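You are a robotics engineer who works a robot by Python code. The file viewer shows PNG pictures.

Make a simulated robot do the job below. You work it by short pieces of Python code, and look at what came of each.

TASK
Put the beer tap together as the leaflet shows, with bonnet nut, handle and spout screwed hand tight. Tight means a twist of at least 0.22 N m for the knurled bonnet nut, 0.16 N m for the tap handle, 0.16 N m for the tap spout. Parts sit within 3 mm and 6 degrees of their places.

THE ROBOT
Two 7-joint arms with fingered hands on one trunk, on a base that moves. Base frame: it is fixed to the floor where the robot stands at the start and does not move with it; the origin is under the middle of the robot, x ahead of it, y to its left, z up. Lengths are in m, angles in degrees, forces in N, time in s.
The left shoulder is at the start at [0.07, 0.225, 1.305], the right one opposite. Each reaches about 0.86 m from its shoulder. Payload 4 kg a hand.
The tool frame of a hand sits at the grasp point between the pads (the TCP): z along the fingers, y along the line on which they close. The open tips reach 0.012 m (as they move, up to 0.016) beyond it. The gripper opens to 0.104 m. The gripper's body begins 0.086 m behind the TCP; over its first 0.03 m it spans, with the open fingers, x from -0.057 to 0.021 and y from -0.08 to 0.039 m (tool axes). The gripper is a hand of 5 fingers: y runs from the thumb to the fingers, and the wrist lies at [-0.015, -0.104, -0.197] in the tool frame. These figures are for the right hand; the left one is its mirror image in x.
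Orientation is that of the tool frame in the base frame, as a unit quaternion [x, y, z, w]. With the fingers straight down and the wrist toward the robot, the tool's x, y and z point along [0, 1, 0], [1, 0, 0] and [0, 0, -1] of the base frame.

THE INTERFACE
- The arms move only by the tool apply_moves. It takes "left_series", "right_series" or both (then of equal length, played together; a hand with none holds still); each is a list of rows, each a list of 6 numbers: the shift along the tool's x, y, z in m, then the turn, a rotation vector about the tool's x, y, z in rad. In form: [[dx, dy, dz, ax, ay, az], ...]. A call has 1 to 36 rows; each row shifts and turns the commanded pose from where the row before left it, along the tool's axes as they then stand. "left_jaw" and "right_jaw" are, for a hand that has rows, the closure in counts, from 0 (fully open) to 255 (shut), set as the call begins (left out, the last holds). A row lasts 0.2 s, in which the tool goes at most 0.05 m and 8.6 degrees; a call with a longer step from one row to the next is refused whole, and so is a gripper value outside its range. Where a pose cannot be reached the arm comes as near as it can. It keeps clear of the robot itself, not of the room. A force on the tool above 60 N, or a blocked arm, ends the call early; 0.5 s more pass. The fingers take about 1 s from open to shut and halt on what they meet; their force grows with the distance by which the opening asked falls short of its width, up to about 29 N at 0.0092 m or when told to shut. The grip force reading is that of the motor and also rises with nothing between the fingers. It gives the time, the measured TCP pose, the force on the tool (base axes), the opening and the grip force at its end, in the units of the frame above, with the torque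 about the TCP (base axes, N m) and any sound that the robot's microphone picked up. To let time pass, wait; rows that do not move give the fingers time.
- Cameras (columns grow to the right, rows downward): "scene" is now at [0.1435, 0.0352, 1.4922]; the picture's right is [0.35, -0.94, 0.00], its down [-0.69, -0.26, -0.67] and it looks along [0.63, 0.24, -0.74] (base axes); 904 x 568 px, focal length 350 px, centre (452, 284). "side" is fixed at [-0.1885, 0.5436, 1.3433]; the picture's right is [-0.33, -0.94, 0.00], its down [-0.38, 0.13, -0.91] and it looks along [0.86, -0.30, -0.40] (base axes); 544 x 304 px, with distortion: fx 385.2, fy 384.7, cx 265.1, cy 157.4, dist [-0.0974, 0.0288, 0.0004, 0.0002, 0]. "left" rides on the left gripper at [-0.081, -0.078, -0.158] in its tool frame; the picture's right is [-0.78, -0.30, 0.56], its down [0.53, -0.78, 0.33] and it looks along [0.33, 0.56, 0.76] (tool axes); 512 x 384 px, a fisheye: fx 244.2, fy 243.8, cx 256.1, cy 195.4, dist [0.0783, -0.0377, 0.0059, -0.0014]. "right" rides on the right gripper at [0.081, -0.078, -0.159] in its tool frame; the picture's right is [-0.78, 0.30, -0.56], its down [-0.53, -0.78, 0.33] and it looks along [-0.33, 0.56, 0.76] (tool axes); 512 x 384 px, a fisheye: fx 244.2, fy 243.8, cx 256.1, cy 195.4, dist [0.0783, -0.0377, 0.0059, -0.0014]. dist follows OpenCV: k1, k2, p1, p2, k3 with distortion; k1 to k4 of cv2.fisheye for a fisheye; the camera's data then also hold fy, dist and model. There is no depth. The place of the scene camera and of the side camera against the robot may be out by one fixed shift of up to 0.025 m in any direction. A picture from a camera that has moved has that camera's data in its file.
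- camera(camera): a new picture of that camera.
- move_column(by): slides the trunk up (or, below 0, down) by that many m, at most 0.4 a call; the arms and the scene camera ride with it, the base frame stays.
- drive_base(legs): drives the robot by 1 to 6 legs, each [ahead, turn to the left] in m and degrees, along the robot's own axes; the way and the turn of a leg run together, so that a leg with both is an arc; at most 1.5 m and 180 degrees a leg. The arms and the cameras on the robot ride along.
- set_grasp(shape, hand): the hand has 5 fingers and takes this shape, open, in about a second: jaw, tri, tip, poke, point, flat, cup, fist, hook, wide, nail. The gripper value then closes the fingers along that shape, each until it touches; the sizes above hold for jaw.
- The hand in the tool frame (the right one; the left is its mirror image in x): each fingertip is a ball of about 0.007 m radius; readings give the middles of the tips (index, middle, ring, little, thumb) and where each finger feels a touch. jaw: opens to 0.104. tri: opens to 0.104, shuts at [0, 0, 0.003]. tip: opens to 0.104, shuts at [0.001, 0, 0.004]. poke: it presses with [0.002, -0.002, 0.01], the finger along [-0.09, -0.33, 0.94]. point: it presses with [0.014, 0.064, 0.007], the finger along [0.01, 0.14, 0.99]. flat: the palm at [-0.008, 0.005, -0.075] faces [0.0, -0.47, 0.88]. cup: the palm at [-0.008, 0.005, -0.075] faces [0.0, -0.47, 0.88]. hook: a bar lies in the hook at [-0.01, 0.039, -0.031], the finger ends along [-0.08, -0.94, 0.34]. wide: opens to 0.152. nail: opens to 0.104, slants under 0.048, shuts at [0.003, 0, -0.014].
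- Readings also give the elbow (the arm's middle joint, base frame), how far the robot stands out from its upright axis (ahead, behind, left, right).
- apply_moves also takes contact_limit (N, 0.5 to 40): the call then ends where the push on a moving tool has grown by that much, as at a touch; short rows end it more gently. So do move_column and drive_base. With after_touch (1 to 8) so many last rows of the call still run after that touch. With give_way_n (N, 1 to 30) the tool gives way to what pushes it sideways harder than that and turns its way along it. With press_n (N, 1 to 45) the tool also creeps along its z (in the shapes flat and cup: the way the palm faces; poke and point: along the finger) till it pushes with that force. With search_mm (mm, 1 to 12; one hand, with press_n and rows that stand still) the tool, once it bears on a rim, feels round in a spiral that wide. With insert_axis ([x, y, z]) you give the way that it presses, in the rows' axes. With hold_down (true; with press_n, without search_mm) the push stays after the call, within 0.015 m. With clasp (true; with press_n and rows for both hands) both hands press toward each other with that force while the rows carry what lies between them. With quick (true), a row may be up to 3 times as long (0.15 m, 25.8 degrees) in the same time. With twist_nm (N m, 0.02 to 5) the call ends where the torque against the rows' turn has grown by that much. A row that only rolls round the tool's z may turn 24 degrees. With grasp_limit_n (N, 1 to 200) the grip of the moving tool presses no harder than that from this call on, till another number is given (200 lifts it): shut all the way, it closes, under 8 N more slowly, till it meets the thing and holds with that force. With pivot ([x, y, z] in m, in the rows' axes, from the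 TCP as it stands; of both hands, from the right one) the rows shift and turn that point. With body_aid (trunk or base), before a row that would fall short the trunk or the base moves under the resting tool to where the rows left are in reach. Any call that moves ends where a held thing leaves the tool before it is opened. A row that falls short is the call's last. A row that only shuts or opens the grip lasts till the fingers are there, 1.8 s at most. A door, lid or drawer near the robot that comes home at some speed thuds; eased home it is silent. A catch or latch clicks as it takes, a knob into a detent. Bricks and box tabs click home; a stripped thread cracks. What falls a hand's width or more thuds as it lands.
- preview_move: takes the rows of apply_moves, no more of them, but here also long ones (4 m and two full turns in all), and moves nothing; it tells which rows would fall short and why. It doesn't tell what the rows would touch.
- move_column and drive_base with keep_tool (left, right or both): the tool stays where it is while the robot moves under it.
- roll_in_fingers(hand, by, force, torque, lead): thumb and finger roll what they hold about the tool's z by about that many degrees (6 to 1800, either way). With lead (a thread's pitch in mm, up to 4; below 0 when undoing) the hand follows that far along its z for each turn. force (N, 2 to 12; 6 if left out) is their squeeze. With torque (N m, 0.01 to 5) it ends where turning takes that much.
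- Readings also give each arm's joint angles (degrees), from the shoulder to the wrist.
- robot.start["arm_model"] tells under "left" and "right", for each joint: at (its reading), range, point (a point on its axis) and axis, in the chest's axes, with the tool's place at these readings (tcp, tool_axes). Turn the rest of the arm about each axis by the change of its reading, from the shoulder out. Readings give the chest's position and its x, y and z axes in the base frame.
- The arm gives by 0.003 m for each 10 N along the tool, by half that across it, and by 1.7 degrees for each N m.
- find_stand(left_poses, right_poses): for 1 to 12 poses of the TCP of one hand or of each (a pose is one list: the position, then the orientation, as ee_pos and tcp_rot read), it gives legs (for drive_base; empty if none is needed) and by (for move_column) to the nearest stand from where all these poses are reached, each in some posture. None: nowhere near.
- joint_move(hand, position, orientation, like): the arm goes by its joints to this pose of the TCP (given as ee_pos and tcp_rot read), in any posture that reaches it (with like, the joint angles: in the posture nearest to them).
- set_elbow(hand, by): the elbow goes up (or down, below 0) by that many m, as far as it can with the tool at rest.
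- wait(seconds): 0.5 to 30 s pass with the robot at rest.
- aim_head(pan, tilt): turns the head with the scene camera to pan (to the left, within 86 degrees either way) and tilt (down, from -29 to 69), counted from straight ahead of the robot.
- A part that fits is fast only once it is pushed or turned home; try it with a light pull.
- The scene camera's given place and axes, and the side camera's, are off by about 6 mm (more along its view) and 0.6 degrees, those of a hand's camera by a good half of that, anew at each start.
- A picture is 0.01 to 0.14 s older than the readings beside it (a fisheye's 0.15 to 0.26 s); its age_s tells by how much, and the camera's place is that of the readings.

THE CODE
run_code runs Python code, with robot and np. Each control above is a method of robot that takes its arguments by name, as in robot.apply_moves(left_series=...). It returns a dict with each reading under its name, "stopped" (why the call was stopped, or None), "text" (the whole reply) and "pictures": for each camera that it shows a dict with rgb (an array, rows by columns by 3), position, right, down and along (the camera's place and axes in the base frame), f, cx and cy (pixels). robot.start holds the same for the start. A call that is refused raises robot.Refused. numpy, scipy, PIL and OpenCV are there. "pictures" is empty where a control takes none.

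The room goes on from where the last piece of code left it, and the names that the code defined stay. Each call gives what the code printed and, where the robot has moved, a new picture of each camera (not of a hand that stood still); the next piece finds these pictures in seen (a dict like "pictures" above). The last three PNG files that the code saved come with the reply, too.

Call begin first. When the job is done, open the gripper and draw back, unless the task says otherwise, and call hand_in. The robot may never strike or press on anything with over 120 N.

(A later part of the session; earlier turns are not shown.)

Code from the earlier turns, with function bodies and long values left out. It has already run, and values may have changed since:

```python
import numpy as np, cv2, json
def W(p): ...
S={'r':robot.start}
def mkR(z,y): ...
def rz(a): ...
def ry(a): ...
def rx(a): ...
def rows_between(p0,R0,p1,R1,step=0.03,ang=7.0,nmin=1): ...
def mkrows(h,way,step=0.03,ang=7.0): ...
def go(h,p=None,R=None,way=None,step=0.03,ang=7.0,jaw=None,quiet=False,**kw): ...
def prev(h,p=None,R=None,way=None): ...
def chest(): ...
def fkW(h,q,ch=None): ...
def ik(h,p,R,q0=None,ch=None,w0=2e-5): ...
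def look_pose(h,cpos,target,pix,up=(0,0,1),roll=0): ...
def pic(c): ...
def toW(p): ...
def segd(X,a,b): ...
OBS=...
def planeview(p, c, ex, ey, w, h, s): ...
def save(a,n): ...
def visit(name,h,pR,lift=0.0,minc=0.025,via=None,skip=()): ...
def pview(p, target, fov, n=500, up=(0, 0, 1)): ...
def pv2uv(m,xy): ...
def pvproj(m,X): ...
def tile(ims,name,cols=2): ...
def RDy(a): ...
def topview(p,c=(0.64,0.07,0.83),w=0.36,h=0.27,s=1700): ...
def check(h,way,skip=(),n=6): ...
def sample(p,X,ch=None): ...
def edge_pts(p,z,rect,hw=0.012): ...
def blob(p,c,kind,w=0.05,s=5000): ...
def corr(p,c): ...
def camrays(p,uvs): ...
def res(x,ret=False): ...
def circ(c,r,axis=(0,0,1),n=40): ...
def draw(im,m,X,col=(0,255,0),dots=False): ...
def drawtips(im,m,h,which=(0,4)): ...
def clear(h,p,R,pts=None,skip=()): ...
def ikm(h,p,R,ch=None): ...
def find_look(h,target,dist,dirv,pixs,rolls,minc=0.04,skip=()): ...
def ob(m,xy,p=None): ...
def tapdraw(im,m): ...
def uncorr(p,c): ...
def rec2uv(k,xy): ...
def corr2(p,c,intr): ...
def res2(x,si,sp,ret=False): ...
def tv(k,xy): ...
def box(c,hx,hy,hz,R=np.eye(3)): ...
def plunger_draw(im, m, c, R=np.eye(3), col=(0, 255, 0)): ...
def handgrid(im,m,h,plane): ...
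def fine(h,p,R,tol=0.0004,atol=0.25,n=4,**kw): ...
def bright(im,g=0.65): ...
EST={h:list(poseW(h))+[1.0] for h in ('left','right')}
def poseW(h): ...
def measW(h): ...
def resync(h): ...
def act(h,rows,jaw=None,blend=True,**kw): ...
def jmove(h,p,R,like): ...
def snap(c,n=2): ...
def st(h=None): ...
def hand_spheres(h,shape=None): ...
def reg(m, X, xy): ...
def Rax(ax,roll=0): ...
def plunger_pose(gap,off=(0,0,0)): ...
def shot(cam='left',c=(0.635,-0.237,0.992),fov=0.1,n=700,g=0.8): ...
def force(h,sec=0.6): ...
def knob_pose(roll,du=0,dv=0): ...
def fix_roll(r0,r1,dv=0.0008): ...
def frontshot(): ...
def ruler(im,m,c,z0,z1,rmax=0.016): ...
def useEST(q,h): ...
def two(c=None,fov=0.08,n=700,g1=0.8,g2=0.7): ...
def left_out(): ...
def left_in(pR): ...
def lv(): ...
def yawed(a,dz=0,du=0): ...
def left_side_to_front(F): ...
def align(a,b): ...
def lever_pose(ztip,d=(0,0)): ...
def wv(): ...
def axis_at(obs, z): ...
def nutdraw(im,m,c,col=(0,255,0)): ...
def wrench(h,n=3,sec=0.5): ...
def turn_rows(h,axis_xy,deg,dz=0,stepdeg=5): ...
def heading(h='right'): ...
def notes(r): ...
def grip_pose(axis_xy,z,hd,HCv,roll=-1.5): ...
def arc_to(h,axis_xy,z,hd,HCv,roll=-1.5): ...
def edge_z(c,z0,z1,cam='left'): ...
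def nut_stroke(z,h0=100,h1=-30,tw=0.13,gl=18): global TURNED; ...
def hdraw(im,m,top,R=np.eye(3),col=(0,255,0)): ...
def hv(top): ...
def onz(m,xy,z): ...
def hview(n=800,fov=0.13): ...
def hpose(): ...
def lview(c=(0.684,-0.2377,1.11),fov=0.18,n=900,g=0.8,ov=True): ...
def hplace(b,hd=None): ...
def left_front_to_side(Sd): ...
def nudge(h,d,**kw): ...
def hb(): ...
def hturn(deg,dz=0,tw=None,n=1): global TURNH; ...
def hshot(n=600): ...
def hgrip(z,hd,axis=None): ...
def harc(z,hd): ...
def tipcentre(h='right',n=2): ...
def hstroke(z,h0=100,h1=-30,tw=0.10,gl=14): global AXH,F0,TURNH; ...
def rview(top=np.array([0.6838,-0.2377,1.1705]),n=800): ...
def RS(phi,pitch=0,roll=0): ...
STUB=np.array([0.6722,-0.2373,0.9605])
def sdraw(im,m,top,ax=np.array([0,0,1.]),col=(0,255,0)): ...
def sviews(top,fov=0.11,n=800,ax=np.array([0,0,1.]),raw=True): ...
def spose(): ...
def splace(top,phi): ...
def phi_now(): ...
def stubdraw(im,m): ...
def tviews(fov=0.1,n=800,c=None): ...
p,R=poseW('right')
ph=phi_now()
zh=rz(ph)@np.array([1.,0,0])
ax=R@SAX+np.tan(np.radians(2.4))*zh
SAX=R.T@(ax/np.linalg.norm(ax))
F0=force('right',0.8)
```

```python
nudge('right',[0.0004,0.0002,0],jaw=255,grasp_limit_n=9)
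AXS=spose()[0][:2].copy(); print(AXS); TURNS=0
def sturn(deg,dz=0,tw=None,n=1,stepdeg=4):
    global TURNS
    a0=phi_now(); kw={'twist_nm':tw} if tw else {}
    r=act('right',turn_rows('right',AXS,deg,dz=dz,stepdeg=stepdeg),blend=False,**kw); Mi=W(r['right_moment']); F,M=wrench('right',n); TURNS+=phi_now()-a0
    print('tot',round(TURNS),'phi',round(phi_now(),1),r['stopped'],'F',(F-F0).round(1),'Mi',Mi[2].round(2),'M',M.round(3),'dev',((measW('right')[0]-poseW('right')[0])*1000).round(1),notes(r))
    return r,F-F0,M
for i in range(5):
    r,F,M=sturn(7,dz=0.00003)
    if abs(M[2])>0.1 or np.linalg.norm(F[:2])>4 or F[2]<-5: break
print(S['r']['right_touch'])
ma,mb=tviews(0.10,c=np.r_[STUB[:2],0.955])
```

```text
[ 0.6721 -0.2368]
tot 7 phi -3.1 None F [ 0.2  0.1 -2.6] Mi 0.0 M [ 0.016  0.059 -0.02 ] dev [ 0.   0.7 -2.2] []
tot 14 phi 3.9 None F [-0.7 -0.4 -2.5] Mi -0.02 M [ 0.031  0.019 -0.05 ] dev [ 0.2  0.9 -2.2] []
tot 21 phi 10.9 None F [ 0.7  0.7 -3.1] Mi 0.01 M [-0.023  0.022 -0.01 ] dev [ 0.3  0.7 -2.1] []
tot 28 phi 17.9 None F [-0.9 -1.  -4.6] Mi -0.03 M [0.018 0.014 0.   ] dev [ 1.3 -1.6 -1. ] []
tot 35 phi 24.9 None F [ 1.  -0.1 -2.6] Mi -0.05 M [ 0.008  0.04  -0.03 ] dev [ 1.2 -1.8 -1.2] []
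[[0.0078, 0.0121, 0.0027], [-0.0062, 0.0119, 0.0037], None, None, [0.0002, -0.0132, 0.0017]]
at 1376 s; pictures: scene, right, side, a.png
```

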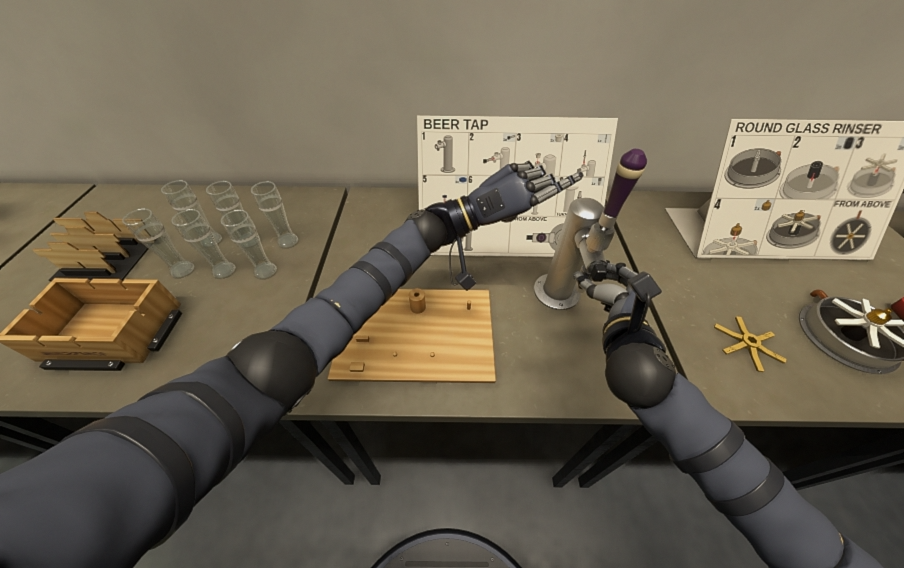

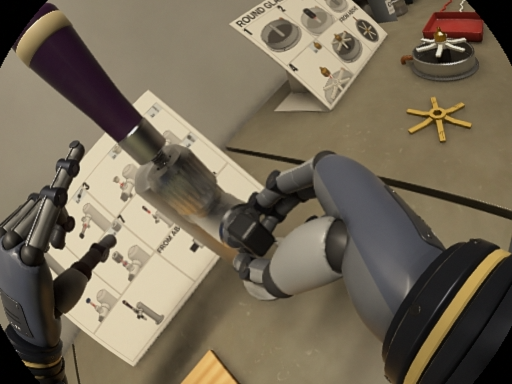

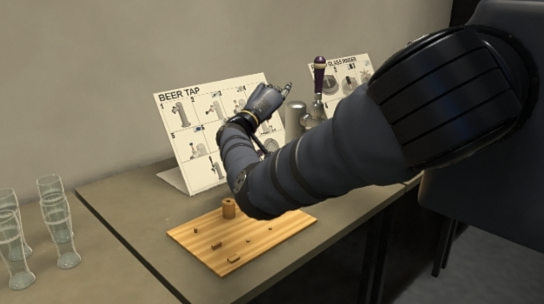

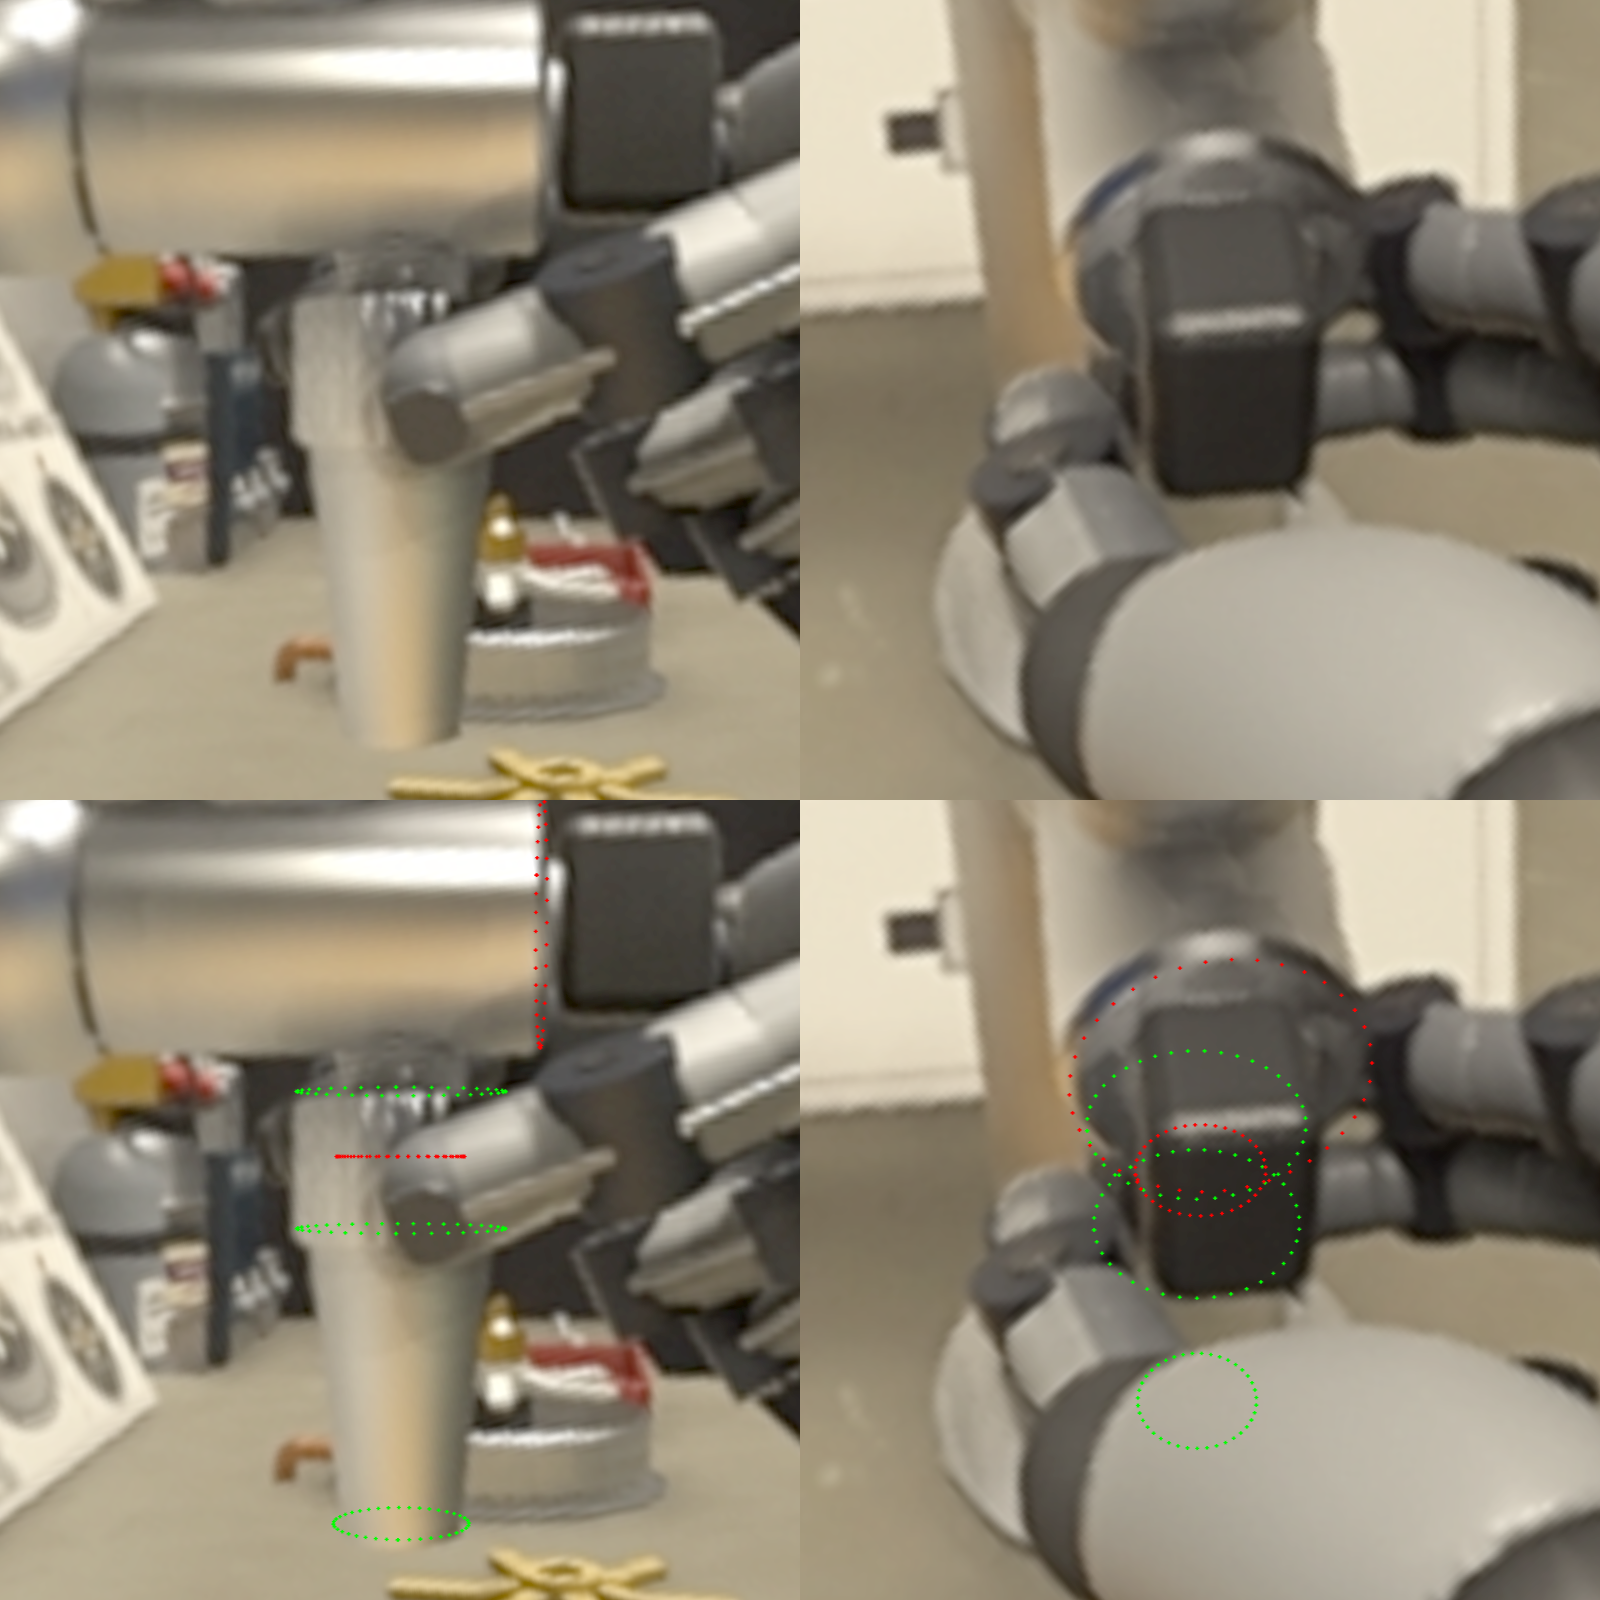

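```python
nudge('right',[0,0,-0.0005])
for i in range(5):
    r,F,M=sturn(6)
    if abs(M[2])>0.1 or np.linalg.norm(F[:2])>3.5 or F[2]<-4.5: break
print(S['r']['right_touch'])
def sshot(n=600,fov=0.085):
    im,m=shot('left',np.r_[STUB[:2],0.952],fov,n,0.6); ruler(im,m,STUB,0.91,0.98,0.02); return im
ims=[sshot()]
for i in range(4):
    nudge('right',[0,0,-0.0006]); F=force('right')-F0; print(F.round(2))
    if F[2]>2.5: break
ims.append(sshot()); tile(ims,'a.png')
```

```text
tot 41 phi 30.9 None F [ 1.3  1.3 -1.4] Mi -0.07 M [-0.039 -0.037 -0.04 ] dev [ 1.2 -1.3 -0.8] []
tot 47 phi 36.9 None F [ 1.5  2.3 -1. ] Mi -0.02 M [ 0.027  0.01  -0.03 ] dev [ 0.9 -0.1 -1. ] []
tot 53 phi 42.9 None F [0.6 1.  0.4] Mi -0.05 M [ 0.022  0.001 -0.02 ] dev [ 0.7  0.3 -1.2] []
tot 59 phi 48.9 None F [-0.1  2.4 -1.7] Mi -0.03 M [-0.036  0.017 -0.04 ] dev [ 1.   0.3 -0.7] []
tot 65 phi 54.9 None F [ 0.2  2.7 -1.5] Mi -0.05 M [-0.005  0.036 -0.04 ] dev [ 0.7 -0.3 -2.5] []
[[0.0073, 0.012, 0.0018], [-0.007, 0.0124, 0.0035], None, None, [-0.0016, -0.0134, 0.0019]]
[ 0.94  2.76 -0.41]
[ 0.04  1.3  -0.13]
[-0.28  0.6   2.86]
at 1392 s; pictures: scene, right, side, a.png
```

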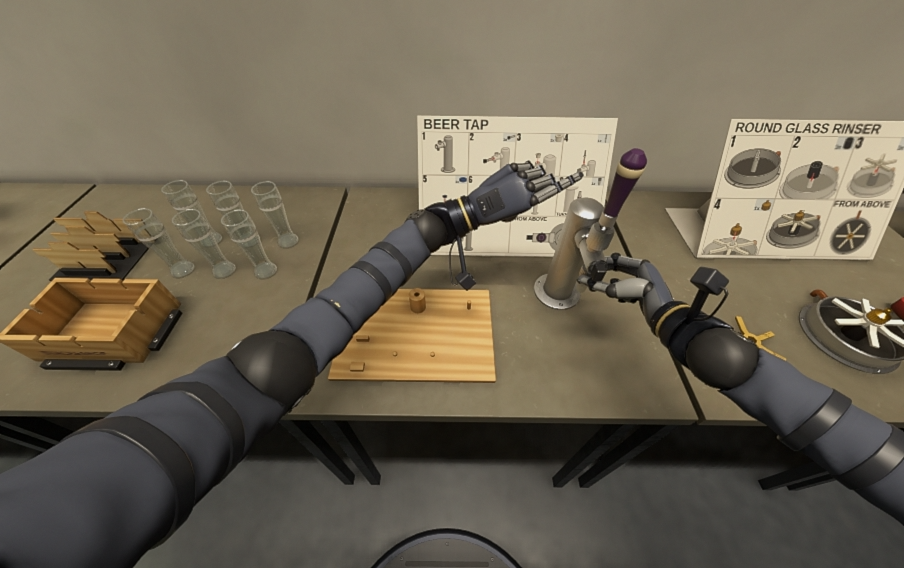

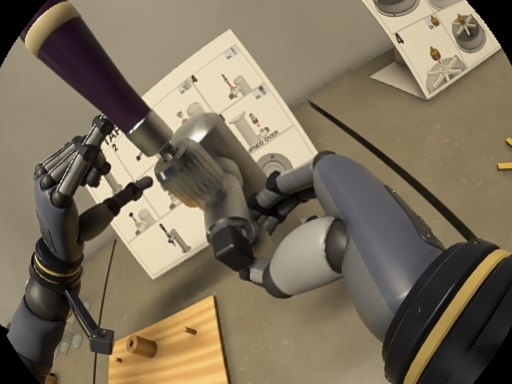

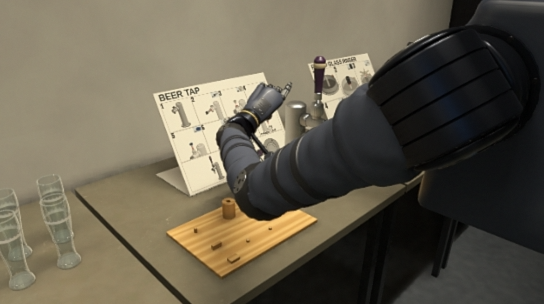

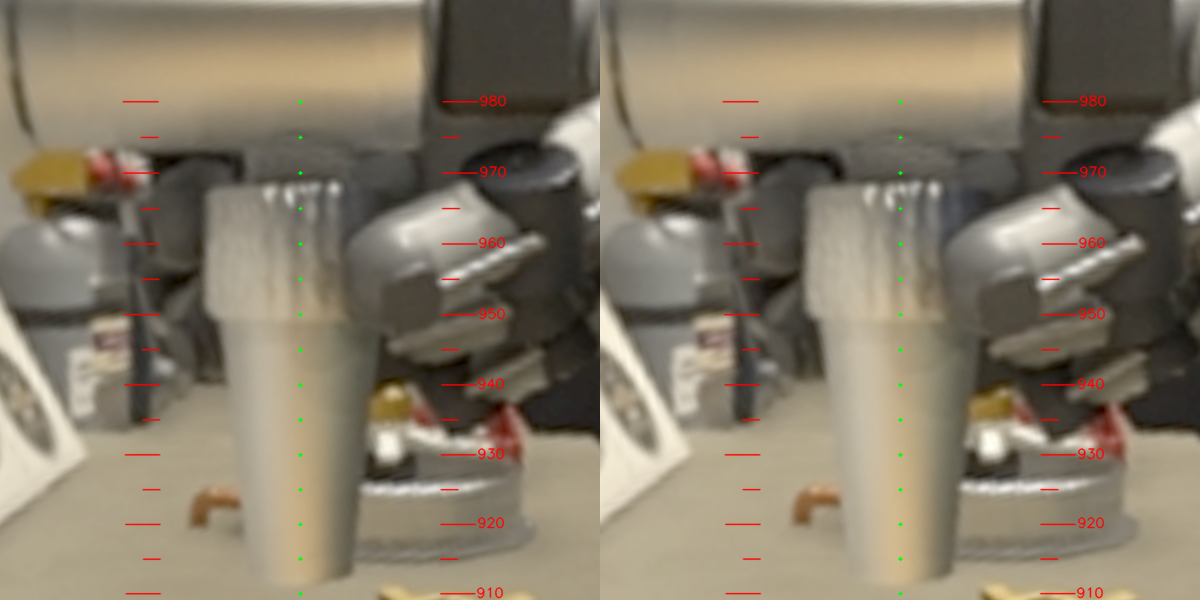

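```python
nudge('right',[0,0.0003,0.0005]); AXS=AXS+[0,0.0003]
for i in range(4):
    r,F,M=sturn(7)
    if abs(M[2])>0.1 or np.linalg.norm(F[:2])>3.5 or F[2]<-2.5: break
print(S['r']['right_touch'])
ims=[sshot()]
act('right',[[0]*6],jaw=172,blend=False); print(force('right'))
ims.append(sshot()); tile(ims,'a.png'); st('right')
```

```text
tot 72 phi 61.9 None F [1.1 1.3 2.2] Mi 0.02 M [-0.012 -0.05  -0.03 ] dev [ 1.   0.6 -2.3] []
tot 79 phi 68.9 None F [0.3 1.6 2.2] Mi -0.04 M [-0.026 -0.032 -0.01 ] dev [ 0.9  0.6 -2.4] []
tot 86 phi 75.9 None F [0.3 2.6 2.2] Mi -0.03 M [-0.039 -0.037 -0.04 ] dev [ 0.9  0.7 -2.2] []
tot 93 phi 82.9 None F [1.1 2.1 2.5] Mi -0.01 M [-0.005  0.013 -0.04 ] dev [ 0.7  0.9 -2.3] []
[[0.0069, 0.0124, 0.0011], [-0.0085, 0.0127, 0.0041], None, None, [-0.0005, -0.0127, 0.002]]
[-0.0653  0.0966 -0.1   ]
right est [ 0.6719 -0.2386  0.958 ] meas-est [-0.7 -0.9 -1.2] z [ 0.105  0.923 -0.371] y [ 0.992 -0.123 -0.024] F [ 0.2 -0.2 -0.7] M [ 0.018  0.014 -0.01 ] w 0.0334 gf 0.1 q [ 50  69 -79  95   5  17 140]
  t 1400.5 stopped None {'left_mean force': [-0.03, 0.2, -0.07], 'right_mean force': [-0.1, 0.06, -0.1]}
at 1401 s; pictures: scene, right, side, a.png
```

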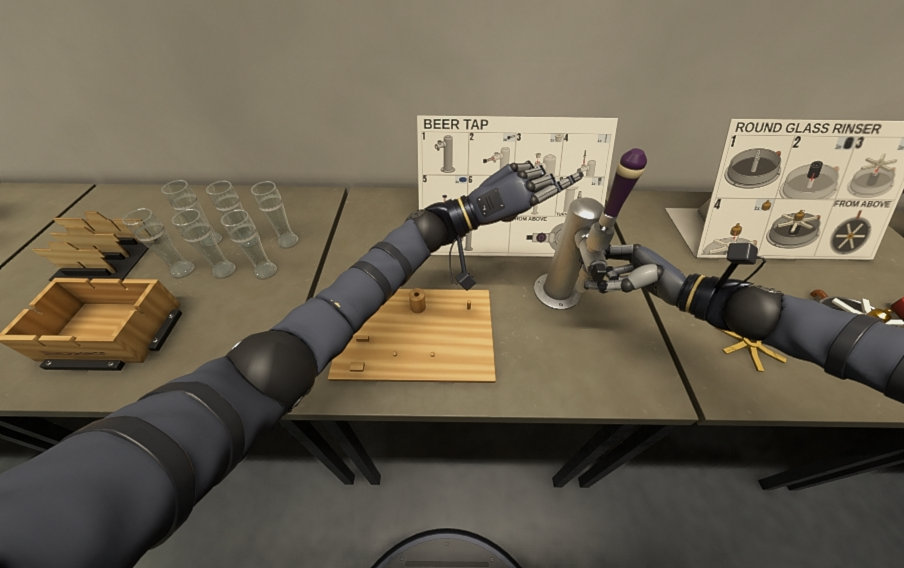

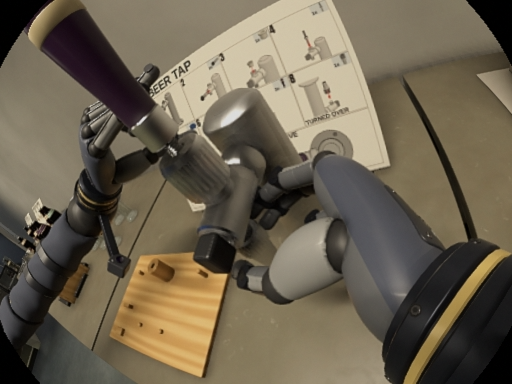

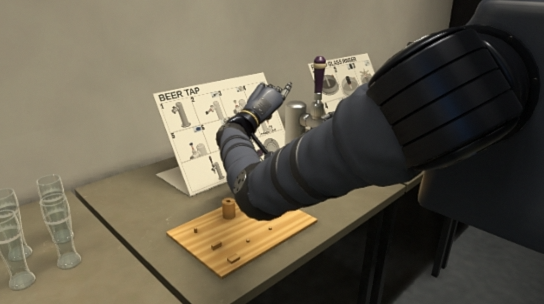

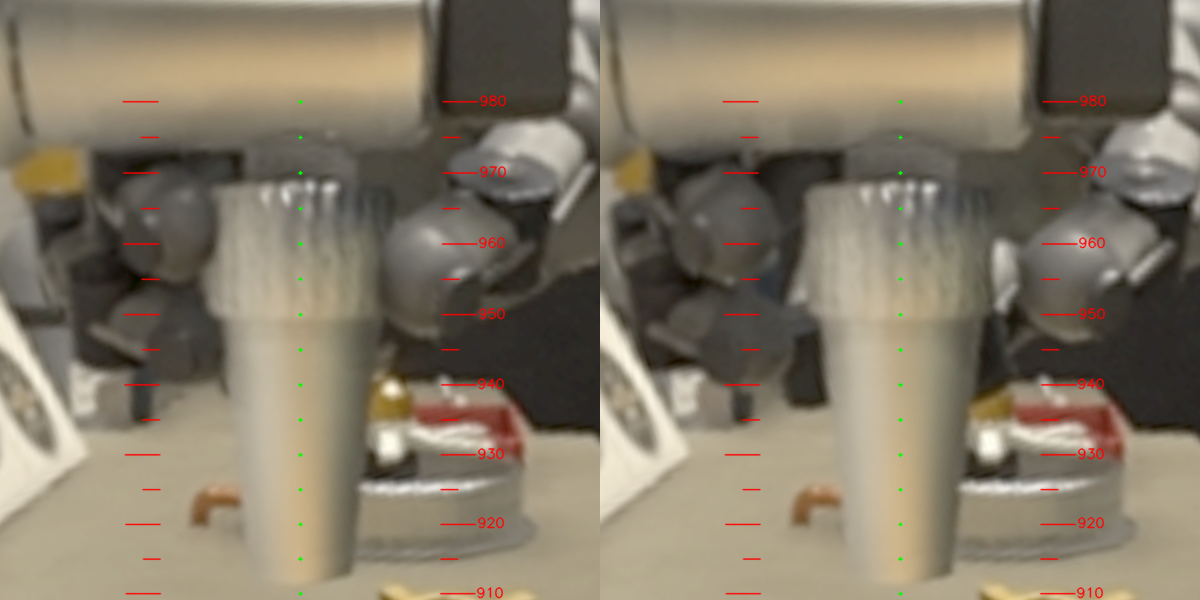

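```python
OBS['spoutb']=((0.6722,-0.2373,0.92),(0.6722,-0.2373,0.956),0.012)
SC=np.array([0,-0.0003,0.0028]); AXS=np.array([0.6724,-0.2370])
def sgrip(z,phi,pitch=6):
    R=RS(phi,pitch); return np.r_[AXS,z]-R@SC,R
def sarc(z,phi,pitch=6):
    p0=phi_now(); n=max(1,int(abs(phi-p0)//12)+1); return [sgrip(z,p0+(phi-p0)*i/n,pitch) for i in range(1,n+1)]
def sstroke(z,p0=0,p1=88,tw=0.09,gl=14,pitch=6,jaw=172):
    global F0
    act('right',[[0]*6],jaw=jaw,blend=False)
    go('right',way=sarc(z,p0,pitch),ang=7,quiet=True); F0=force('right')
    act('right',[[0]*6],jaw=255,grasp_limit_n=gl,blend=False); Fc=force('right')-F0
    print('close F',Fc.round(1),'w',S['r']['right_grip_width'],S['r'].get('right_touch'))
    r,F,M=sturn(p1-p0,dz=0.0003,tw=tw,n=2)
    ims.append(sshot(500)); return r
EST['right'][0]=EST['right'][0]+np.array([0.0003,0,-0.0018])
p,R=poseW('right')
way=[(p-[0,0,0.012],None),sgrip(0.936,80)]
print(check('right',way+sarc(0.936,0)[1:]+[sgrip(0.936,a) for a in (30,60,88)],skip=('spoutb',)))
go('right',way=way,step=0.005,ang=4)
ims=[sshot(500)]
r=sstroke(0.936)
tile(ims,'a.png')
```

```text
clearance {'faucet': 0.0, 'knob': 0.003, 'stub': 0.01, 'column': 0.017} reach ok
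0.0
right est [ 0.6724 -0.2401  0.9362] meas-est [ 0.3 -0.5 -0.1] z [ 0.173  0.979 -0.106] y [ 0.985 -0.174  0.002] F [-0.2 -0.7 -0.2] M [-0.027  0.013 -0.01 ] w 0.0339 gf 0.0 q [ 29  61 -60  86  21  29 124]
  t 1402.5 stopped None {"right joints allow a turn about the tool's z of": [30.0, -80.0]}
close F [ 1.  -1.8  0.1] w 0.0165 [[0.0095, 0.0104, 0.0041], [-0.0091, 0.0083, 0.0023], None, None, [0.0016, -0.0093, 0.0026]]
tot 181 phi 88.0 None F [-0.3  0.6  0.2] Mi -0.02 M [-0.011 -0.    -0.03 ] dev [ 1.2  0.3 -1.5] []
at 1418 s; pictures: scene, right, side, a.png
```

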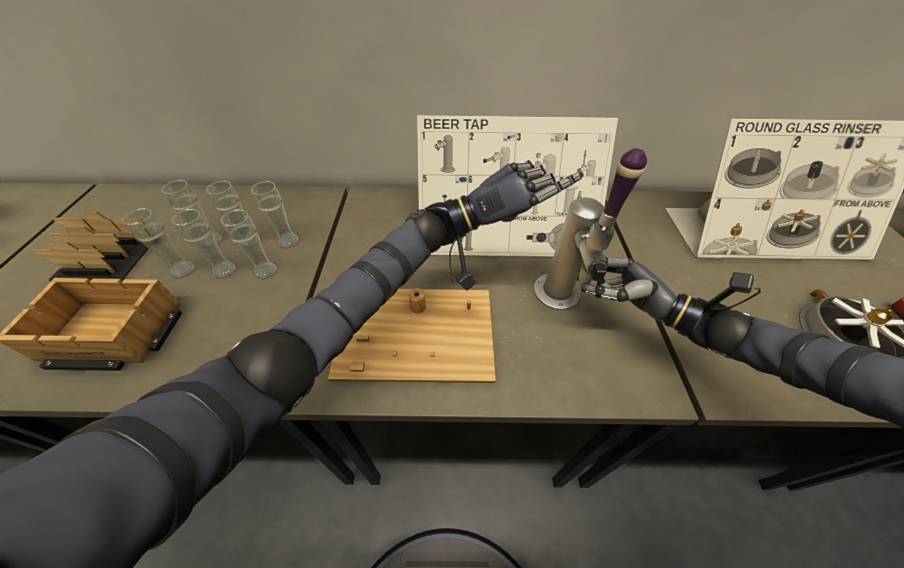

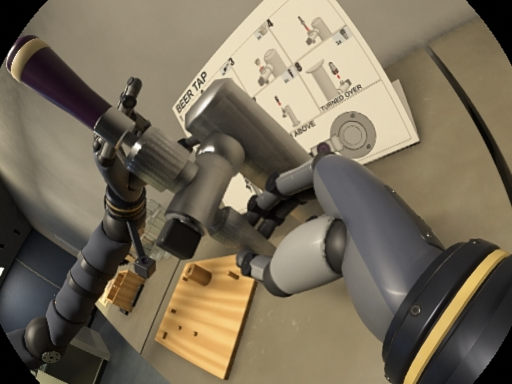

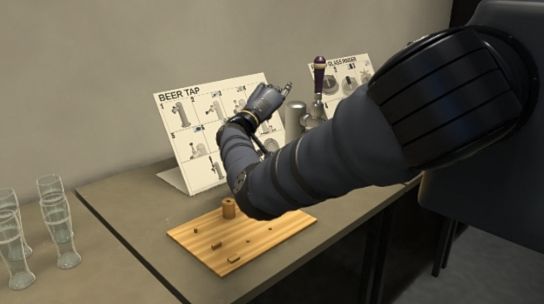

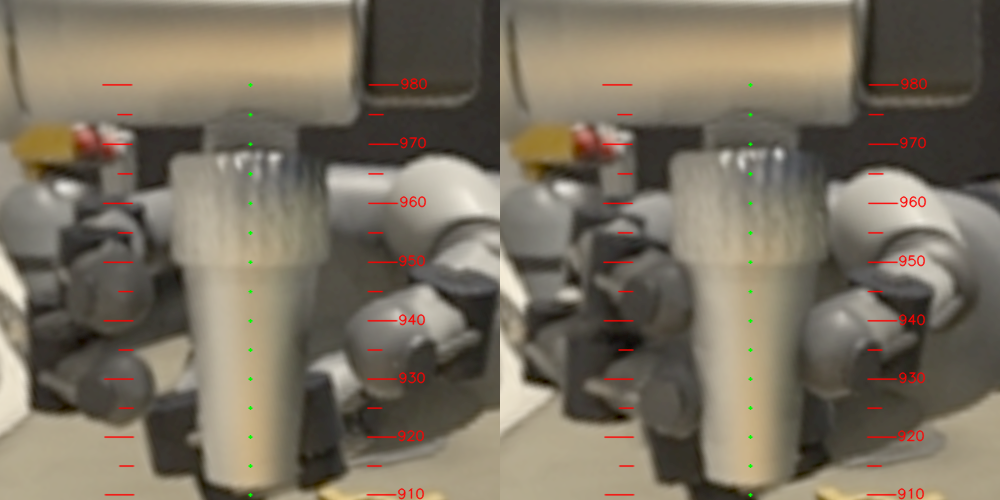

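```python
ims=[]
for i in range(4):
    r=sstroke(0.936)
    if r['stopped']: break
tile(ims,'a.png',4); st('right'); print(W(S['r']['right_elbow']))
```

```text
close F [ 0.4 -2.   0. ] w 0.0114 [[0.0089, 0.0098, 0.0039], [-0.0092, 0.008, 0.0039], None, None, [0.0009, -0.009, 0.0034]]
tot 269 phi 88.0 None F [-0.2 -0.2  0.1] Mi 0.0 M [ 0.024  0.005 -0.005] dev [-0.   1.4 -1.4] []
close F [ 0.3 -2.7 -0.3] w 0.0129 [[0.0086, 0.0105, 0.0036], [-0.0083, 0.0106, 0.0053], None, None, [-0.0005, -0.0088, 0.001]]
tot 357 phi 88.1 None F [-0.7 -0.3 -0.1] Mi -0.01 M [-0.009  0.015  0.005] dev [-0.4  0.6 -1.6] []
close F [ 0.2 -3.4 -0.5] w 0.0134 [[0.009, 0.0102, 0.004], [-0.0079, 0.0077, 0.0047], None, None, [0.0007, -0.0103, 0.0021]]
tot 445 phi 87.8 None F [-0.  -1.8  1.3] Mi 0.03 M [-0.002  0.007 -0.03 ] dev [ 1.8  0.5 -1. ] []
close F [ 0.8 -2.6 -0. ] w 0.0131 [[0.0094, 0.0113, 0.004], [-0.0079, 0.0095, 0.0039], None, None, [-0.0003, -0.0077, 0.0012]]
tot 533 phi 88.1 None F [ 3.6  4.4 -0.5] Mi -0.02 M [0.011 0.011 0.01 ] dev [-0.1  4.2 -1. ] []
right est [ 0.6714 -0.239   0.9364] meas-est [-0.1  4.2 -1. ] z [ 0.033  0.994 -0.103] y [ 0.999 -0.033  0.002] F [ 3.8  4.6 -0.4] M [ 0.013  0.005 -0.01 ] w 0.0123 gf 14.6 q [ 45  61 -81  79  23  40 127]
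  t 1476.5 stopped None {'left_mean force': [0.44, -0.03, 0.19], 'right_mean force': [1.25, 5.23, -0.81], 'right_touch': [[0.009, 0.0108, 0.0015], [-0.0071, 0.0088, 0.0019], None, None, [0.0012, -0.0074, 0.0002]]}
[ 0.3154 -0.5031  1.1192]
at 1476 s; pictures: scene, right, side, a.png
```

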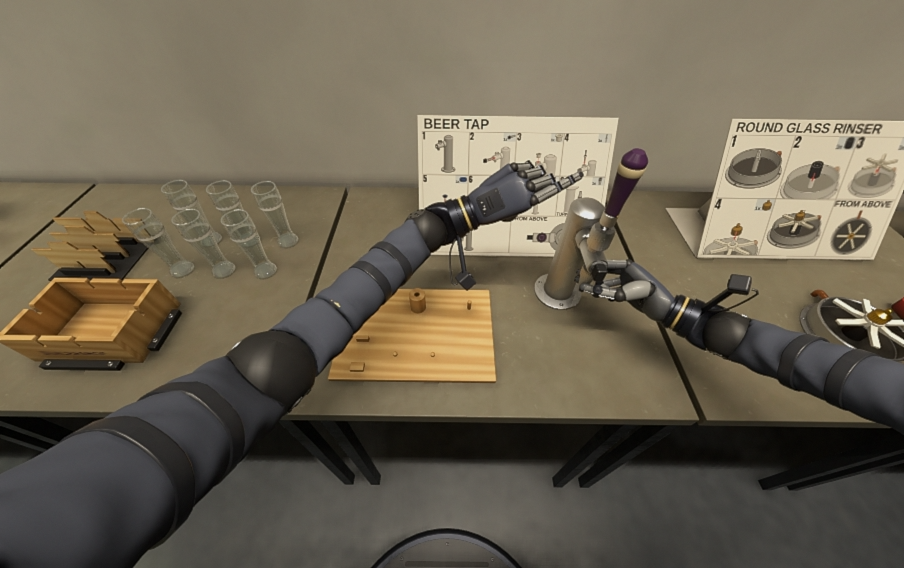

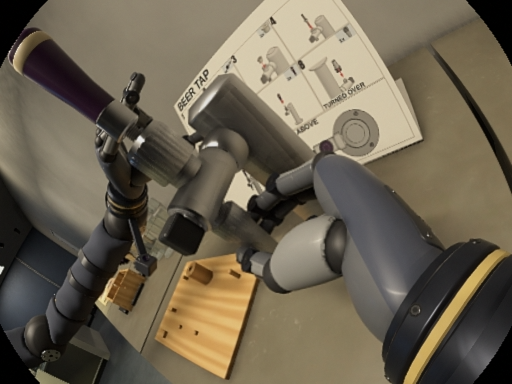

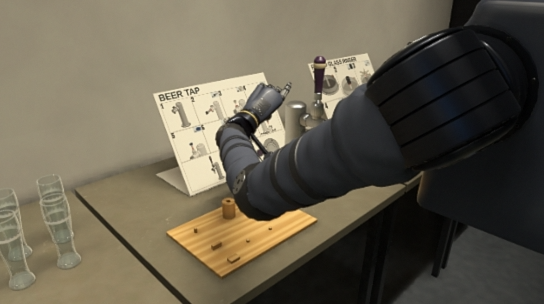

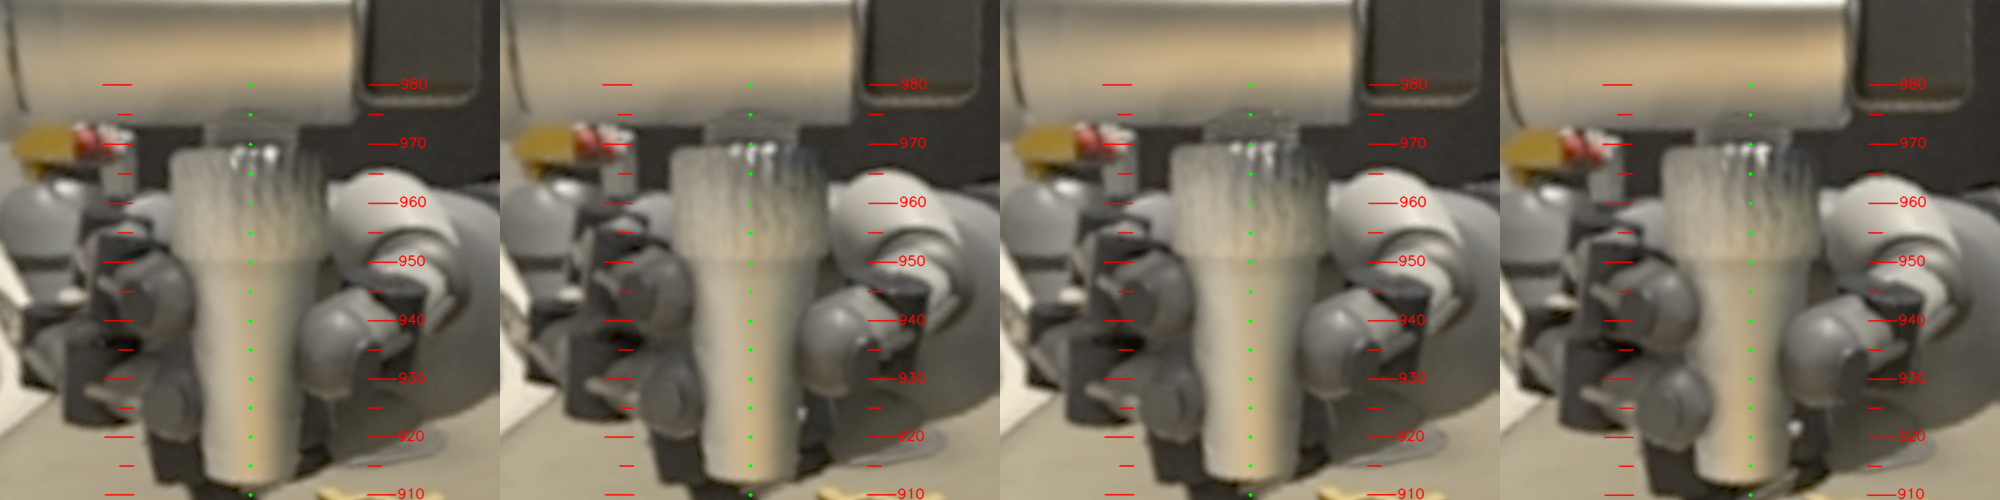

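```python
act('right',[[0]*6],jaw=172,blend=False); force('right'); st('right')
EST['right'][0]=EST['right'][0]+0.7*(measW('right')[0]-poseW('right')[0]); EST['right'][2]=0.6
AXS=np.array([0.6724,-0.2379])
ims=[]
for i in range(3):
    r=sstroke(0.9375)
    if r['stopped']: break
tile(ims,'a.png',4); st('right')
```

```text
right est [ 0.6714 -0.239   0.9364] meas-est [-0.6  4.4 -0.8] z [ 0.033  0.994 -0.103] y [ 0.999 -0.033  0.002] F [0.5 0.5 0.5] M [0.   0.   0.01] w 0.0343 gf 0.1 q [ 45  61 -81  79  23  40 126]
  t 1479.4 stopped None {'left_mean force': [-0.03, -0.07, -0.26], 'right_mean force': [-0.09, -0.1, -0.29]}
close F [1.3 0.  0.3] w 0.0139 [[0.0075, 0.0078, 0.0023], [-0.0082, 0.0077, 0.004], None, None, [0.0016, -0.0123, 0.0015]]
tot 621 phi 88.1 None F [2.8 2.9 1.1] Mi -0.02 M [ 0.007 -0.009 -0.05 ] dev [-0.2 -0.4 -1.2] []
close F [-0.  -1.  -0.3] w 0.0137 [[0.0094, 0.0096, 0.0026], [-0.0078, 0.0071, 0.0033], None, None, [0.0011, -0.0094, 0.0019]]
tot 709 phi 88.3 None F [0.8 2.4 0. ] Mi -0.02 M [ 0.016 -0.013 -0.025] dev [ 1.9 -0.3 -0.9] []
close F [ 0.  -0.5  0.1] w 0.014 [[0.0093, 0.0085, 0.0039], [-0.0079, 0.0089, 0.003], None, None, [0.0011, -0.0101, 0.0029]]
tot 797 phi 87.9 None F [0.6 3.1 0.3] Mi -0.02 M [-0.031 -0.019 -0.015] dev [-0.1  1.8 -2. ] []
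right est [ 0.6729 -0.2408  0.9379] meas-est [-0.1  1.8 -2. ] z [ 0.036  0.994 -0.103] y [ 0.999 -0.036 -0.003] F [0.2 3.3 0.2] M [-0.021 -0.045  0.   ] w 0.0136 gf 14.3 q [ 46  61 -82  78  23  40 127]
  t 1523.3 stopped None {'left_mean force': [0.02, -0.2, 0.03], 'right_mean force': [-0.43, 3.2, 0.18], 'right_touch': [[0.0092, 0.0091, 0.004], [-0.0076, 0.0069, 0.0042], None, None, [0.0014, -0.0098, 0.0023]]}
at 1523 s; pictures: scene, right, side, a.png
```

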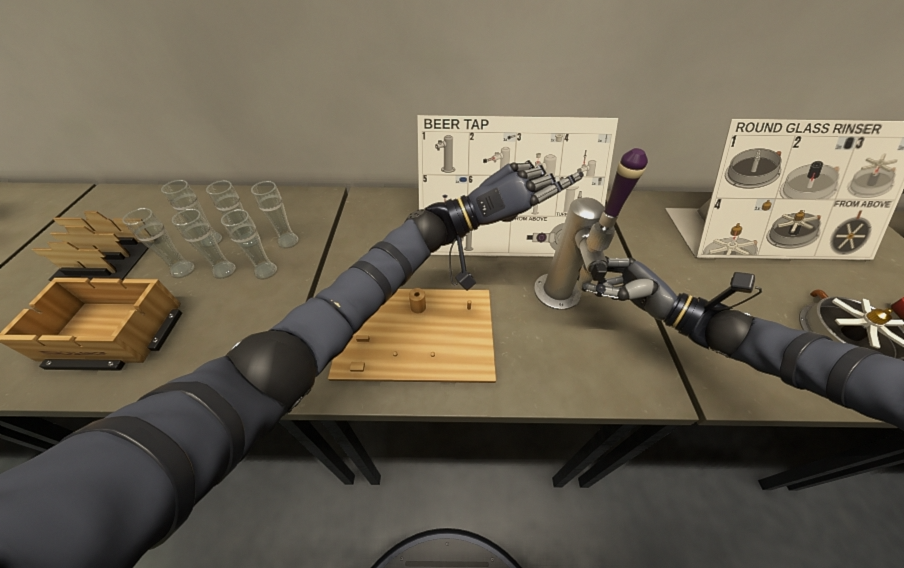

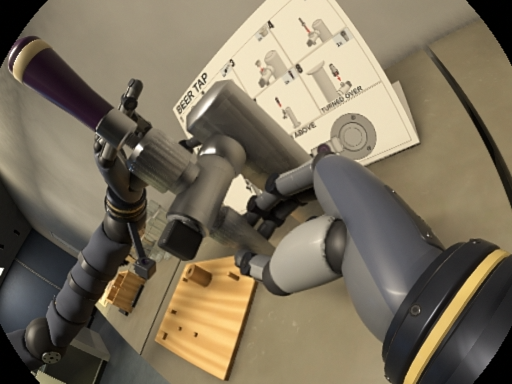

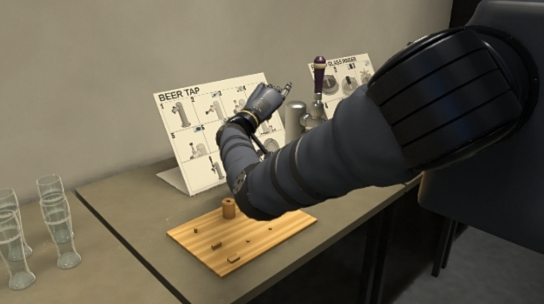

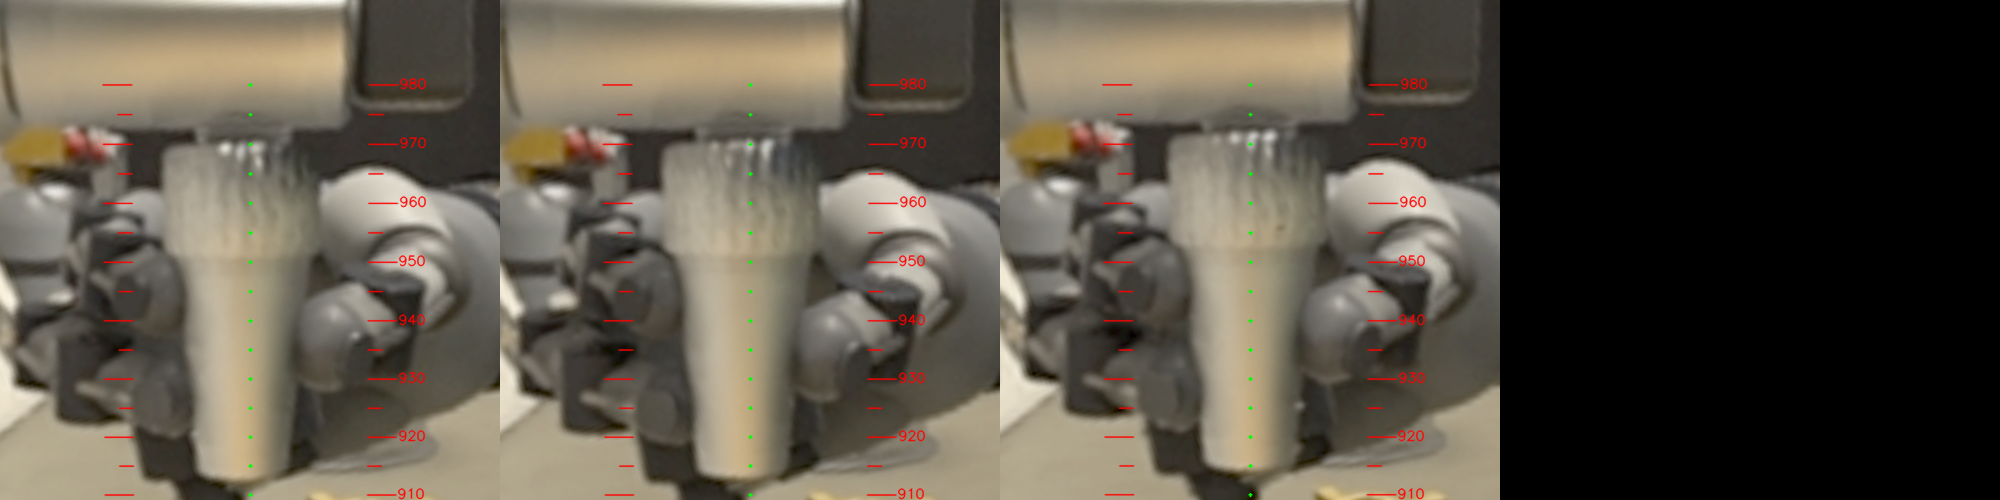

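```python
AXS=np.array([0.6720,-0.2374])
ims=[]
for i in range(4):
    r=sstroke(0.9385)
    if r['stopped']: break
tile(ims,'a.png',4); st('right')
```

```text
close F [ 0.4 -0.5  0.2] w 0.0132 [[0.0096, 0.0087, 0.0044], [-0.009, 0.0066, 0.0037], None, None, [-0.0009, -0.0105, 0.0034]]
tot 885 phi 88.1 None F [ 0.7 -1.3 -0.1] Mi -0.04 M [-0.01   0.049 -0.02 ] dev [ 0.7 -0.2 -2.2] []
close F [ 1.4 -1.3 -0. ] w 0.0159 [[0.0088, 0.0122, 0.0038], [-0.0094, 0.0099, 0.0039], None, None, [0.0008, -0.0084, 0.0019]]
tot 973 phi 88.0 None F [2.9 0.2 0.8] Mi -0.02 M [ 0.018 -0.008 -0.035] dev [ 0.1 -2.5  0.3] []
close F [ 0.1 -1.1  0.1] w 0.0141 [[0.0096, 0.0088, 0.0045], [-0.0077, 0.0074, 0.0033], None, None, [0.0008, -0.01, 0.0023]]
tot 1061 phi 88.1 None F [-2.9  1.1  0.3] Mi -0.03 M [-0.009  0.015 -0.025] dev [ 0.3  0.2 -1. ] []
close F [ 0.4 -2.1 -0.1] w 0.0147 [[0.0095, 0.0106, 0.0028], [-0.008, 0.0097, 0.0046], None, None, [0.0013, -0.0096, 0.0025]]
tot 1125 phi 64.0 stopped in row 17 (right hand): the torque grew by the amount asked; the commanded pose is now the measured one F [2.  2.7 0. ] Mi -0.07 M [-0.017 -0.025 -0.11 ] dev [-0.2 -0.   0. ] []
right est [ 0.6743 -0.235   0.9367] meas-est [-0.2 -0.   0. ] z [ 0.436  0.893 -0.106] y [ 0.899 -0.439  0.001] F [ 2.   2.9 -0.1] M [-0.039 -0.037 -0.12 ] w 0.0131 gf 14.0 q [ 18  61 -52  98  74  20  69]
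  t 1580.8 stopped None {'left_mean force': [0.43, -0.38, -0.18], 'right_mean force': [0.75, 3.19, 0.02], 'right_touch': [[0.009, 0.0081, 0.0026], [-0.009, 0.0069, 0.0025], None, None, [0.0007, -0.0103, -0.0008]]}
at 1581 s; pictures: scene, right, side, a.png
```

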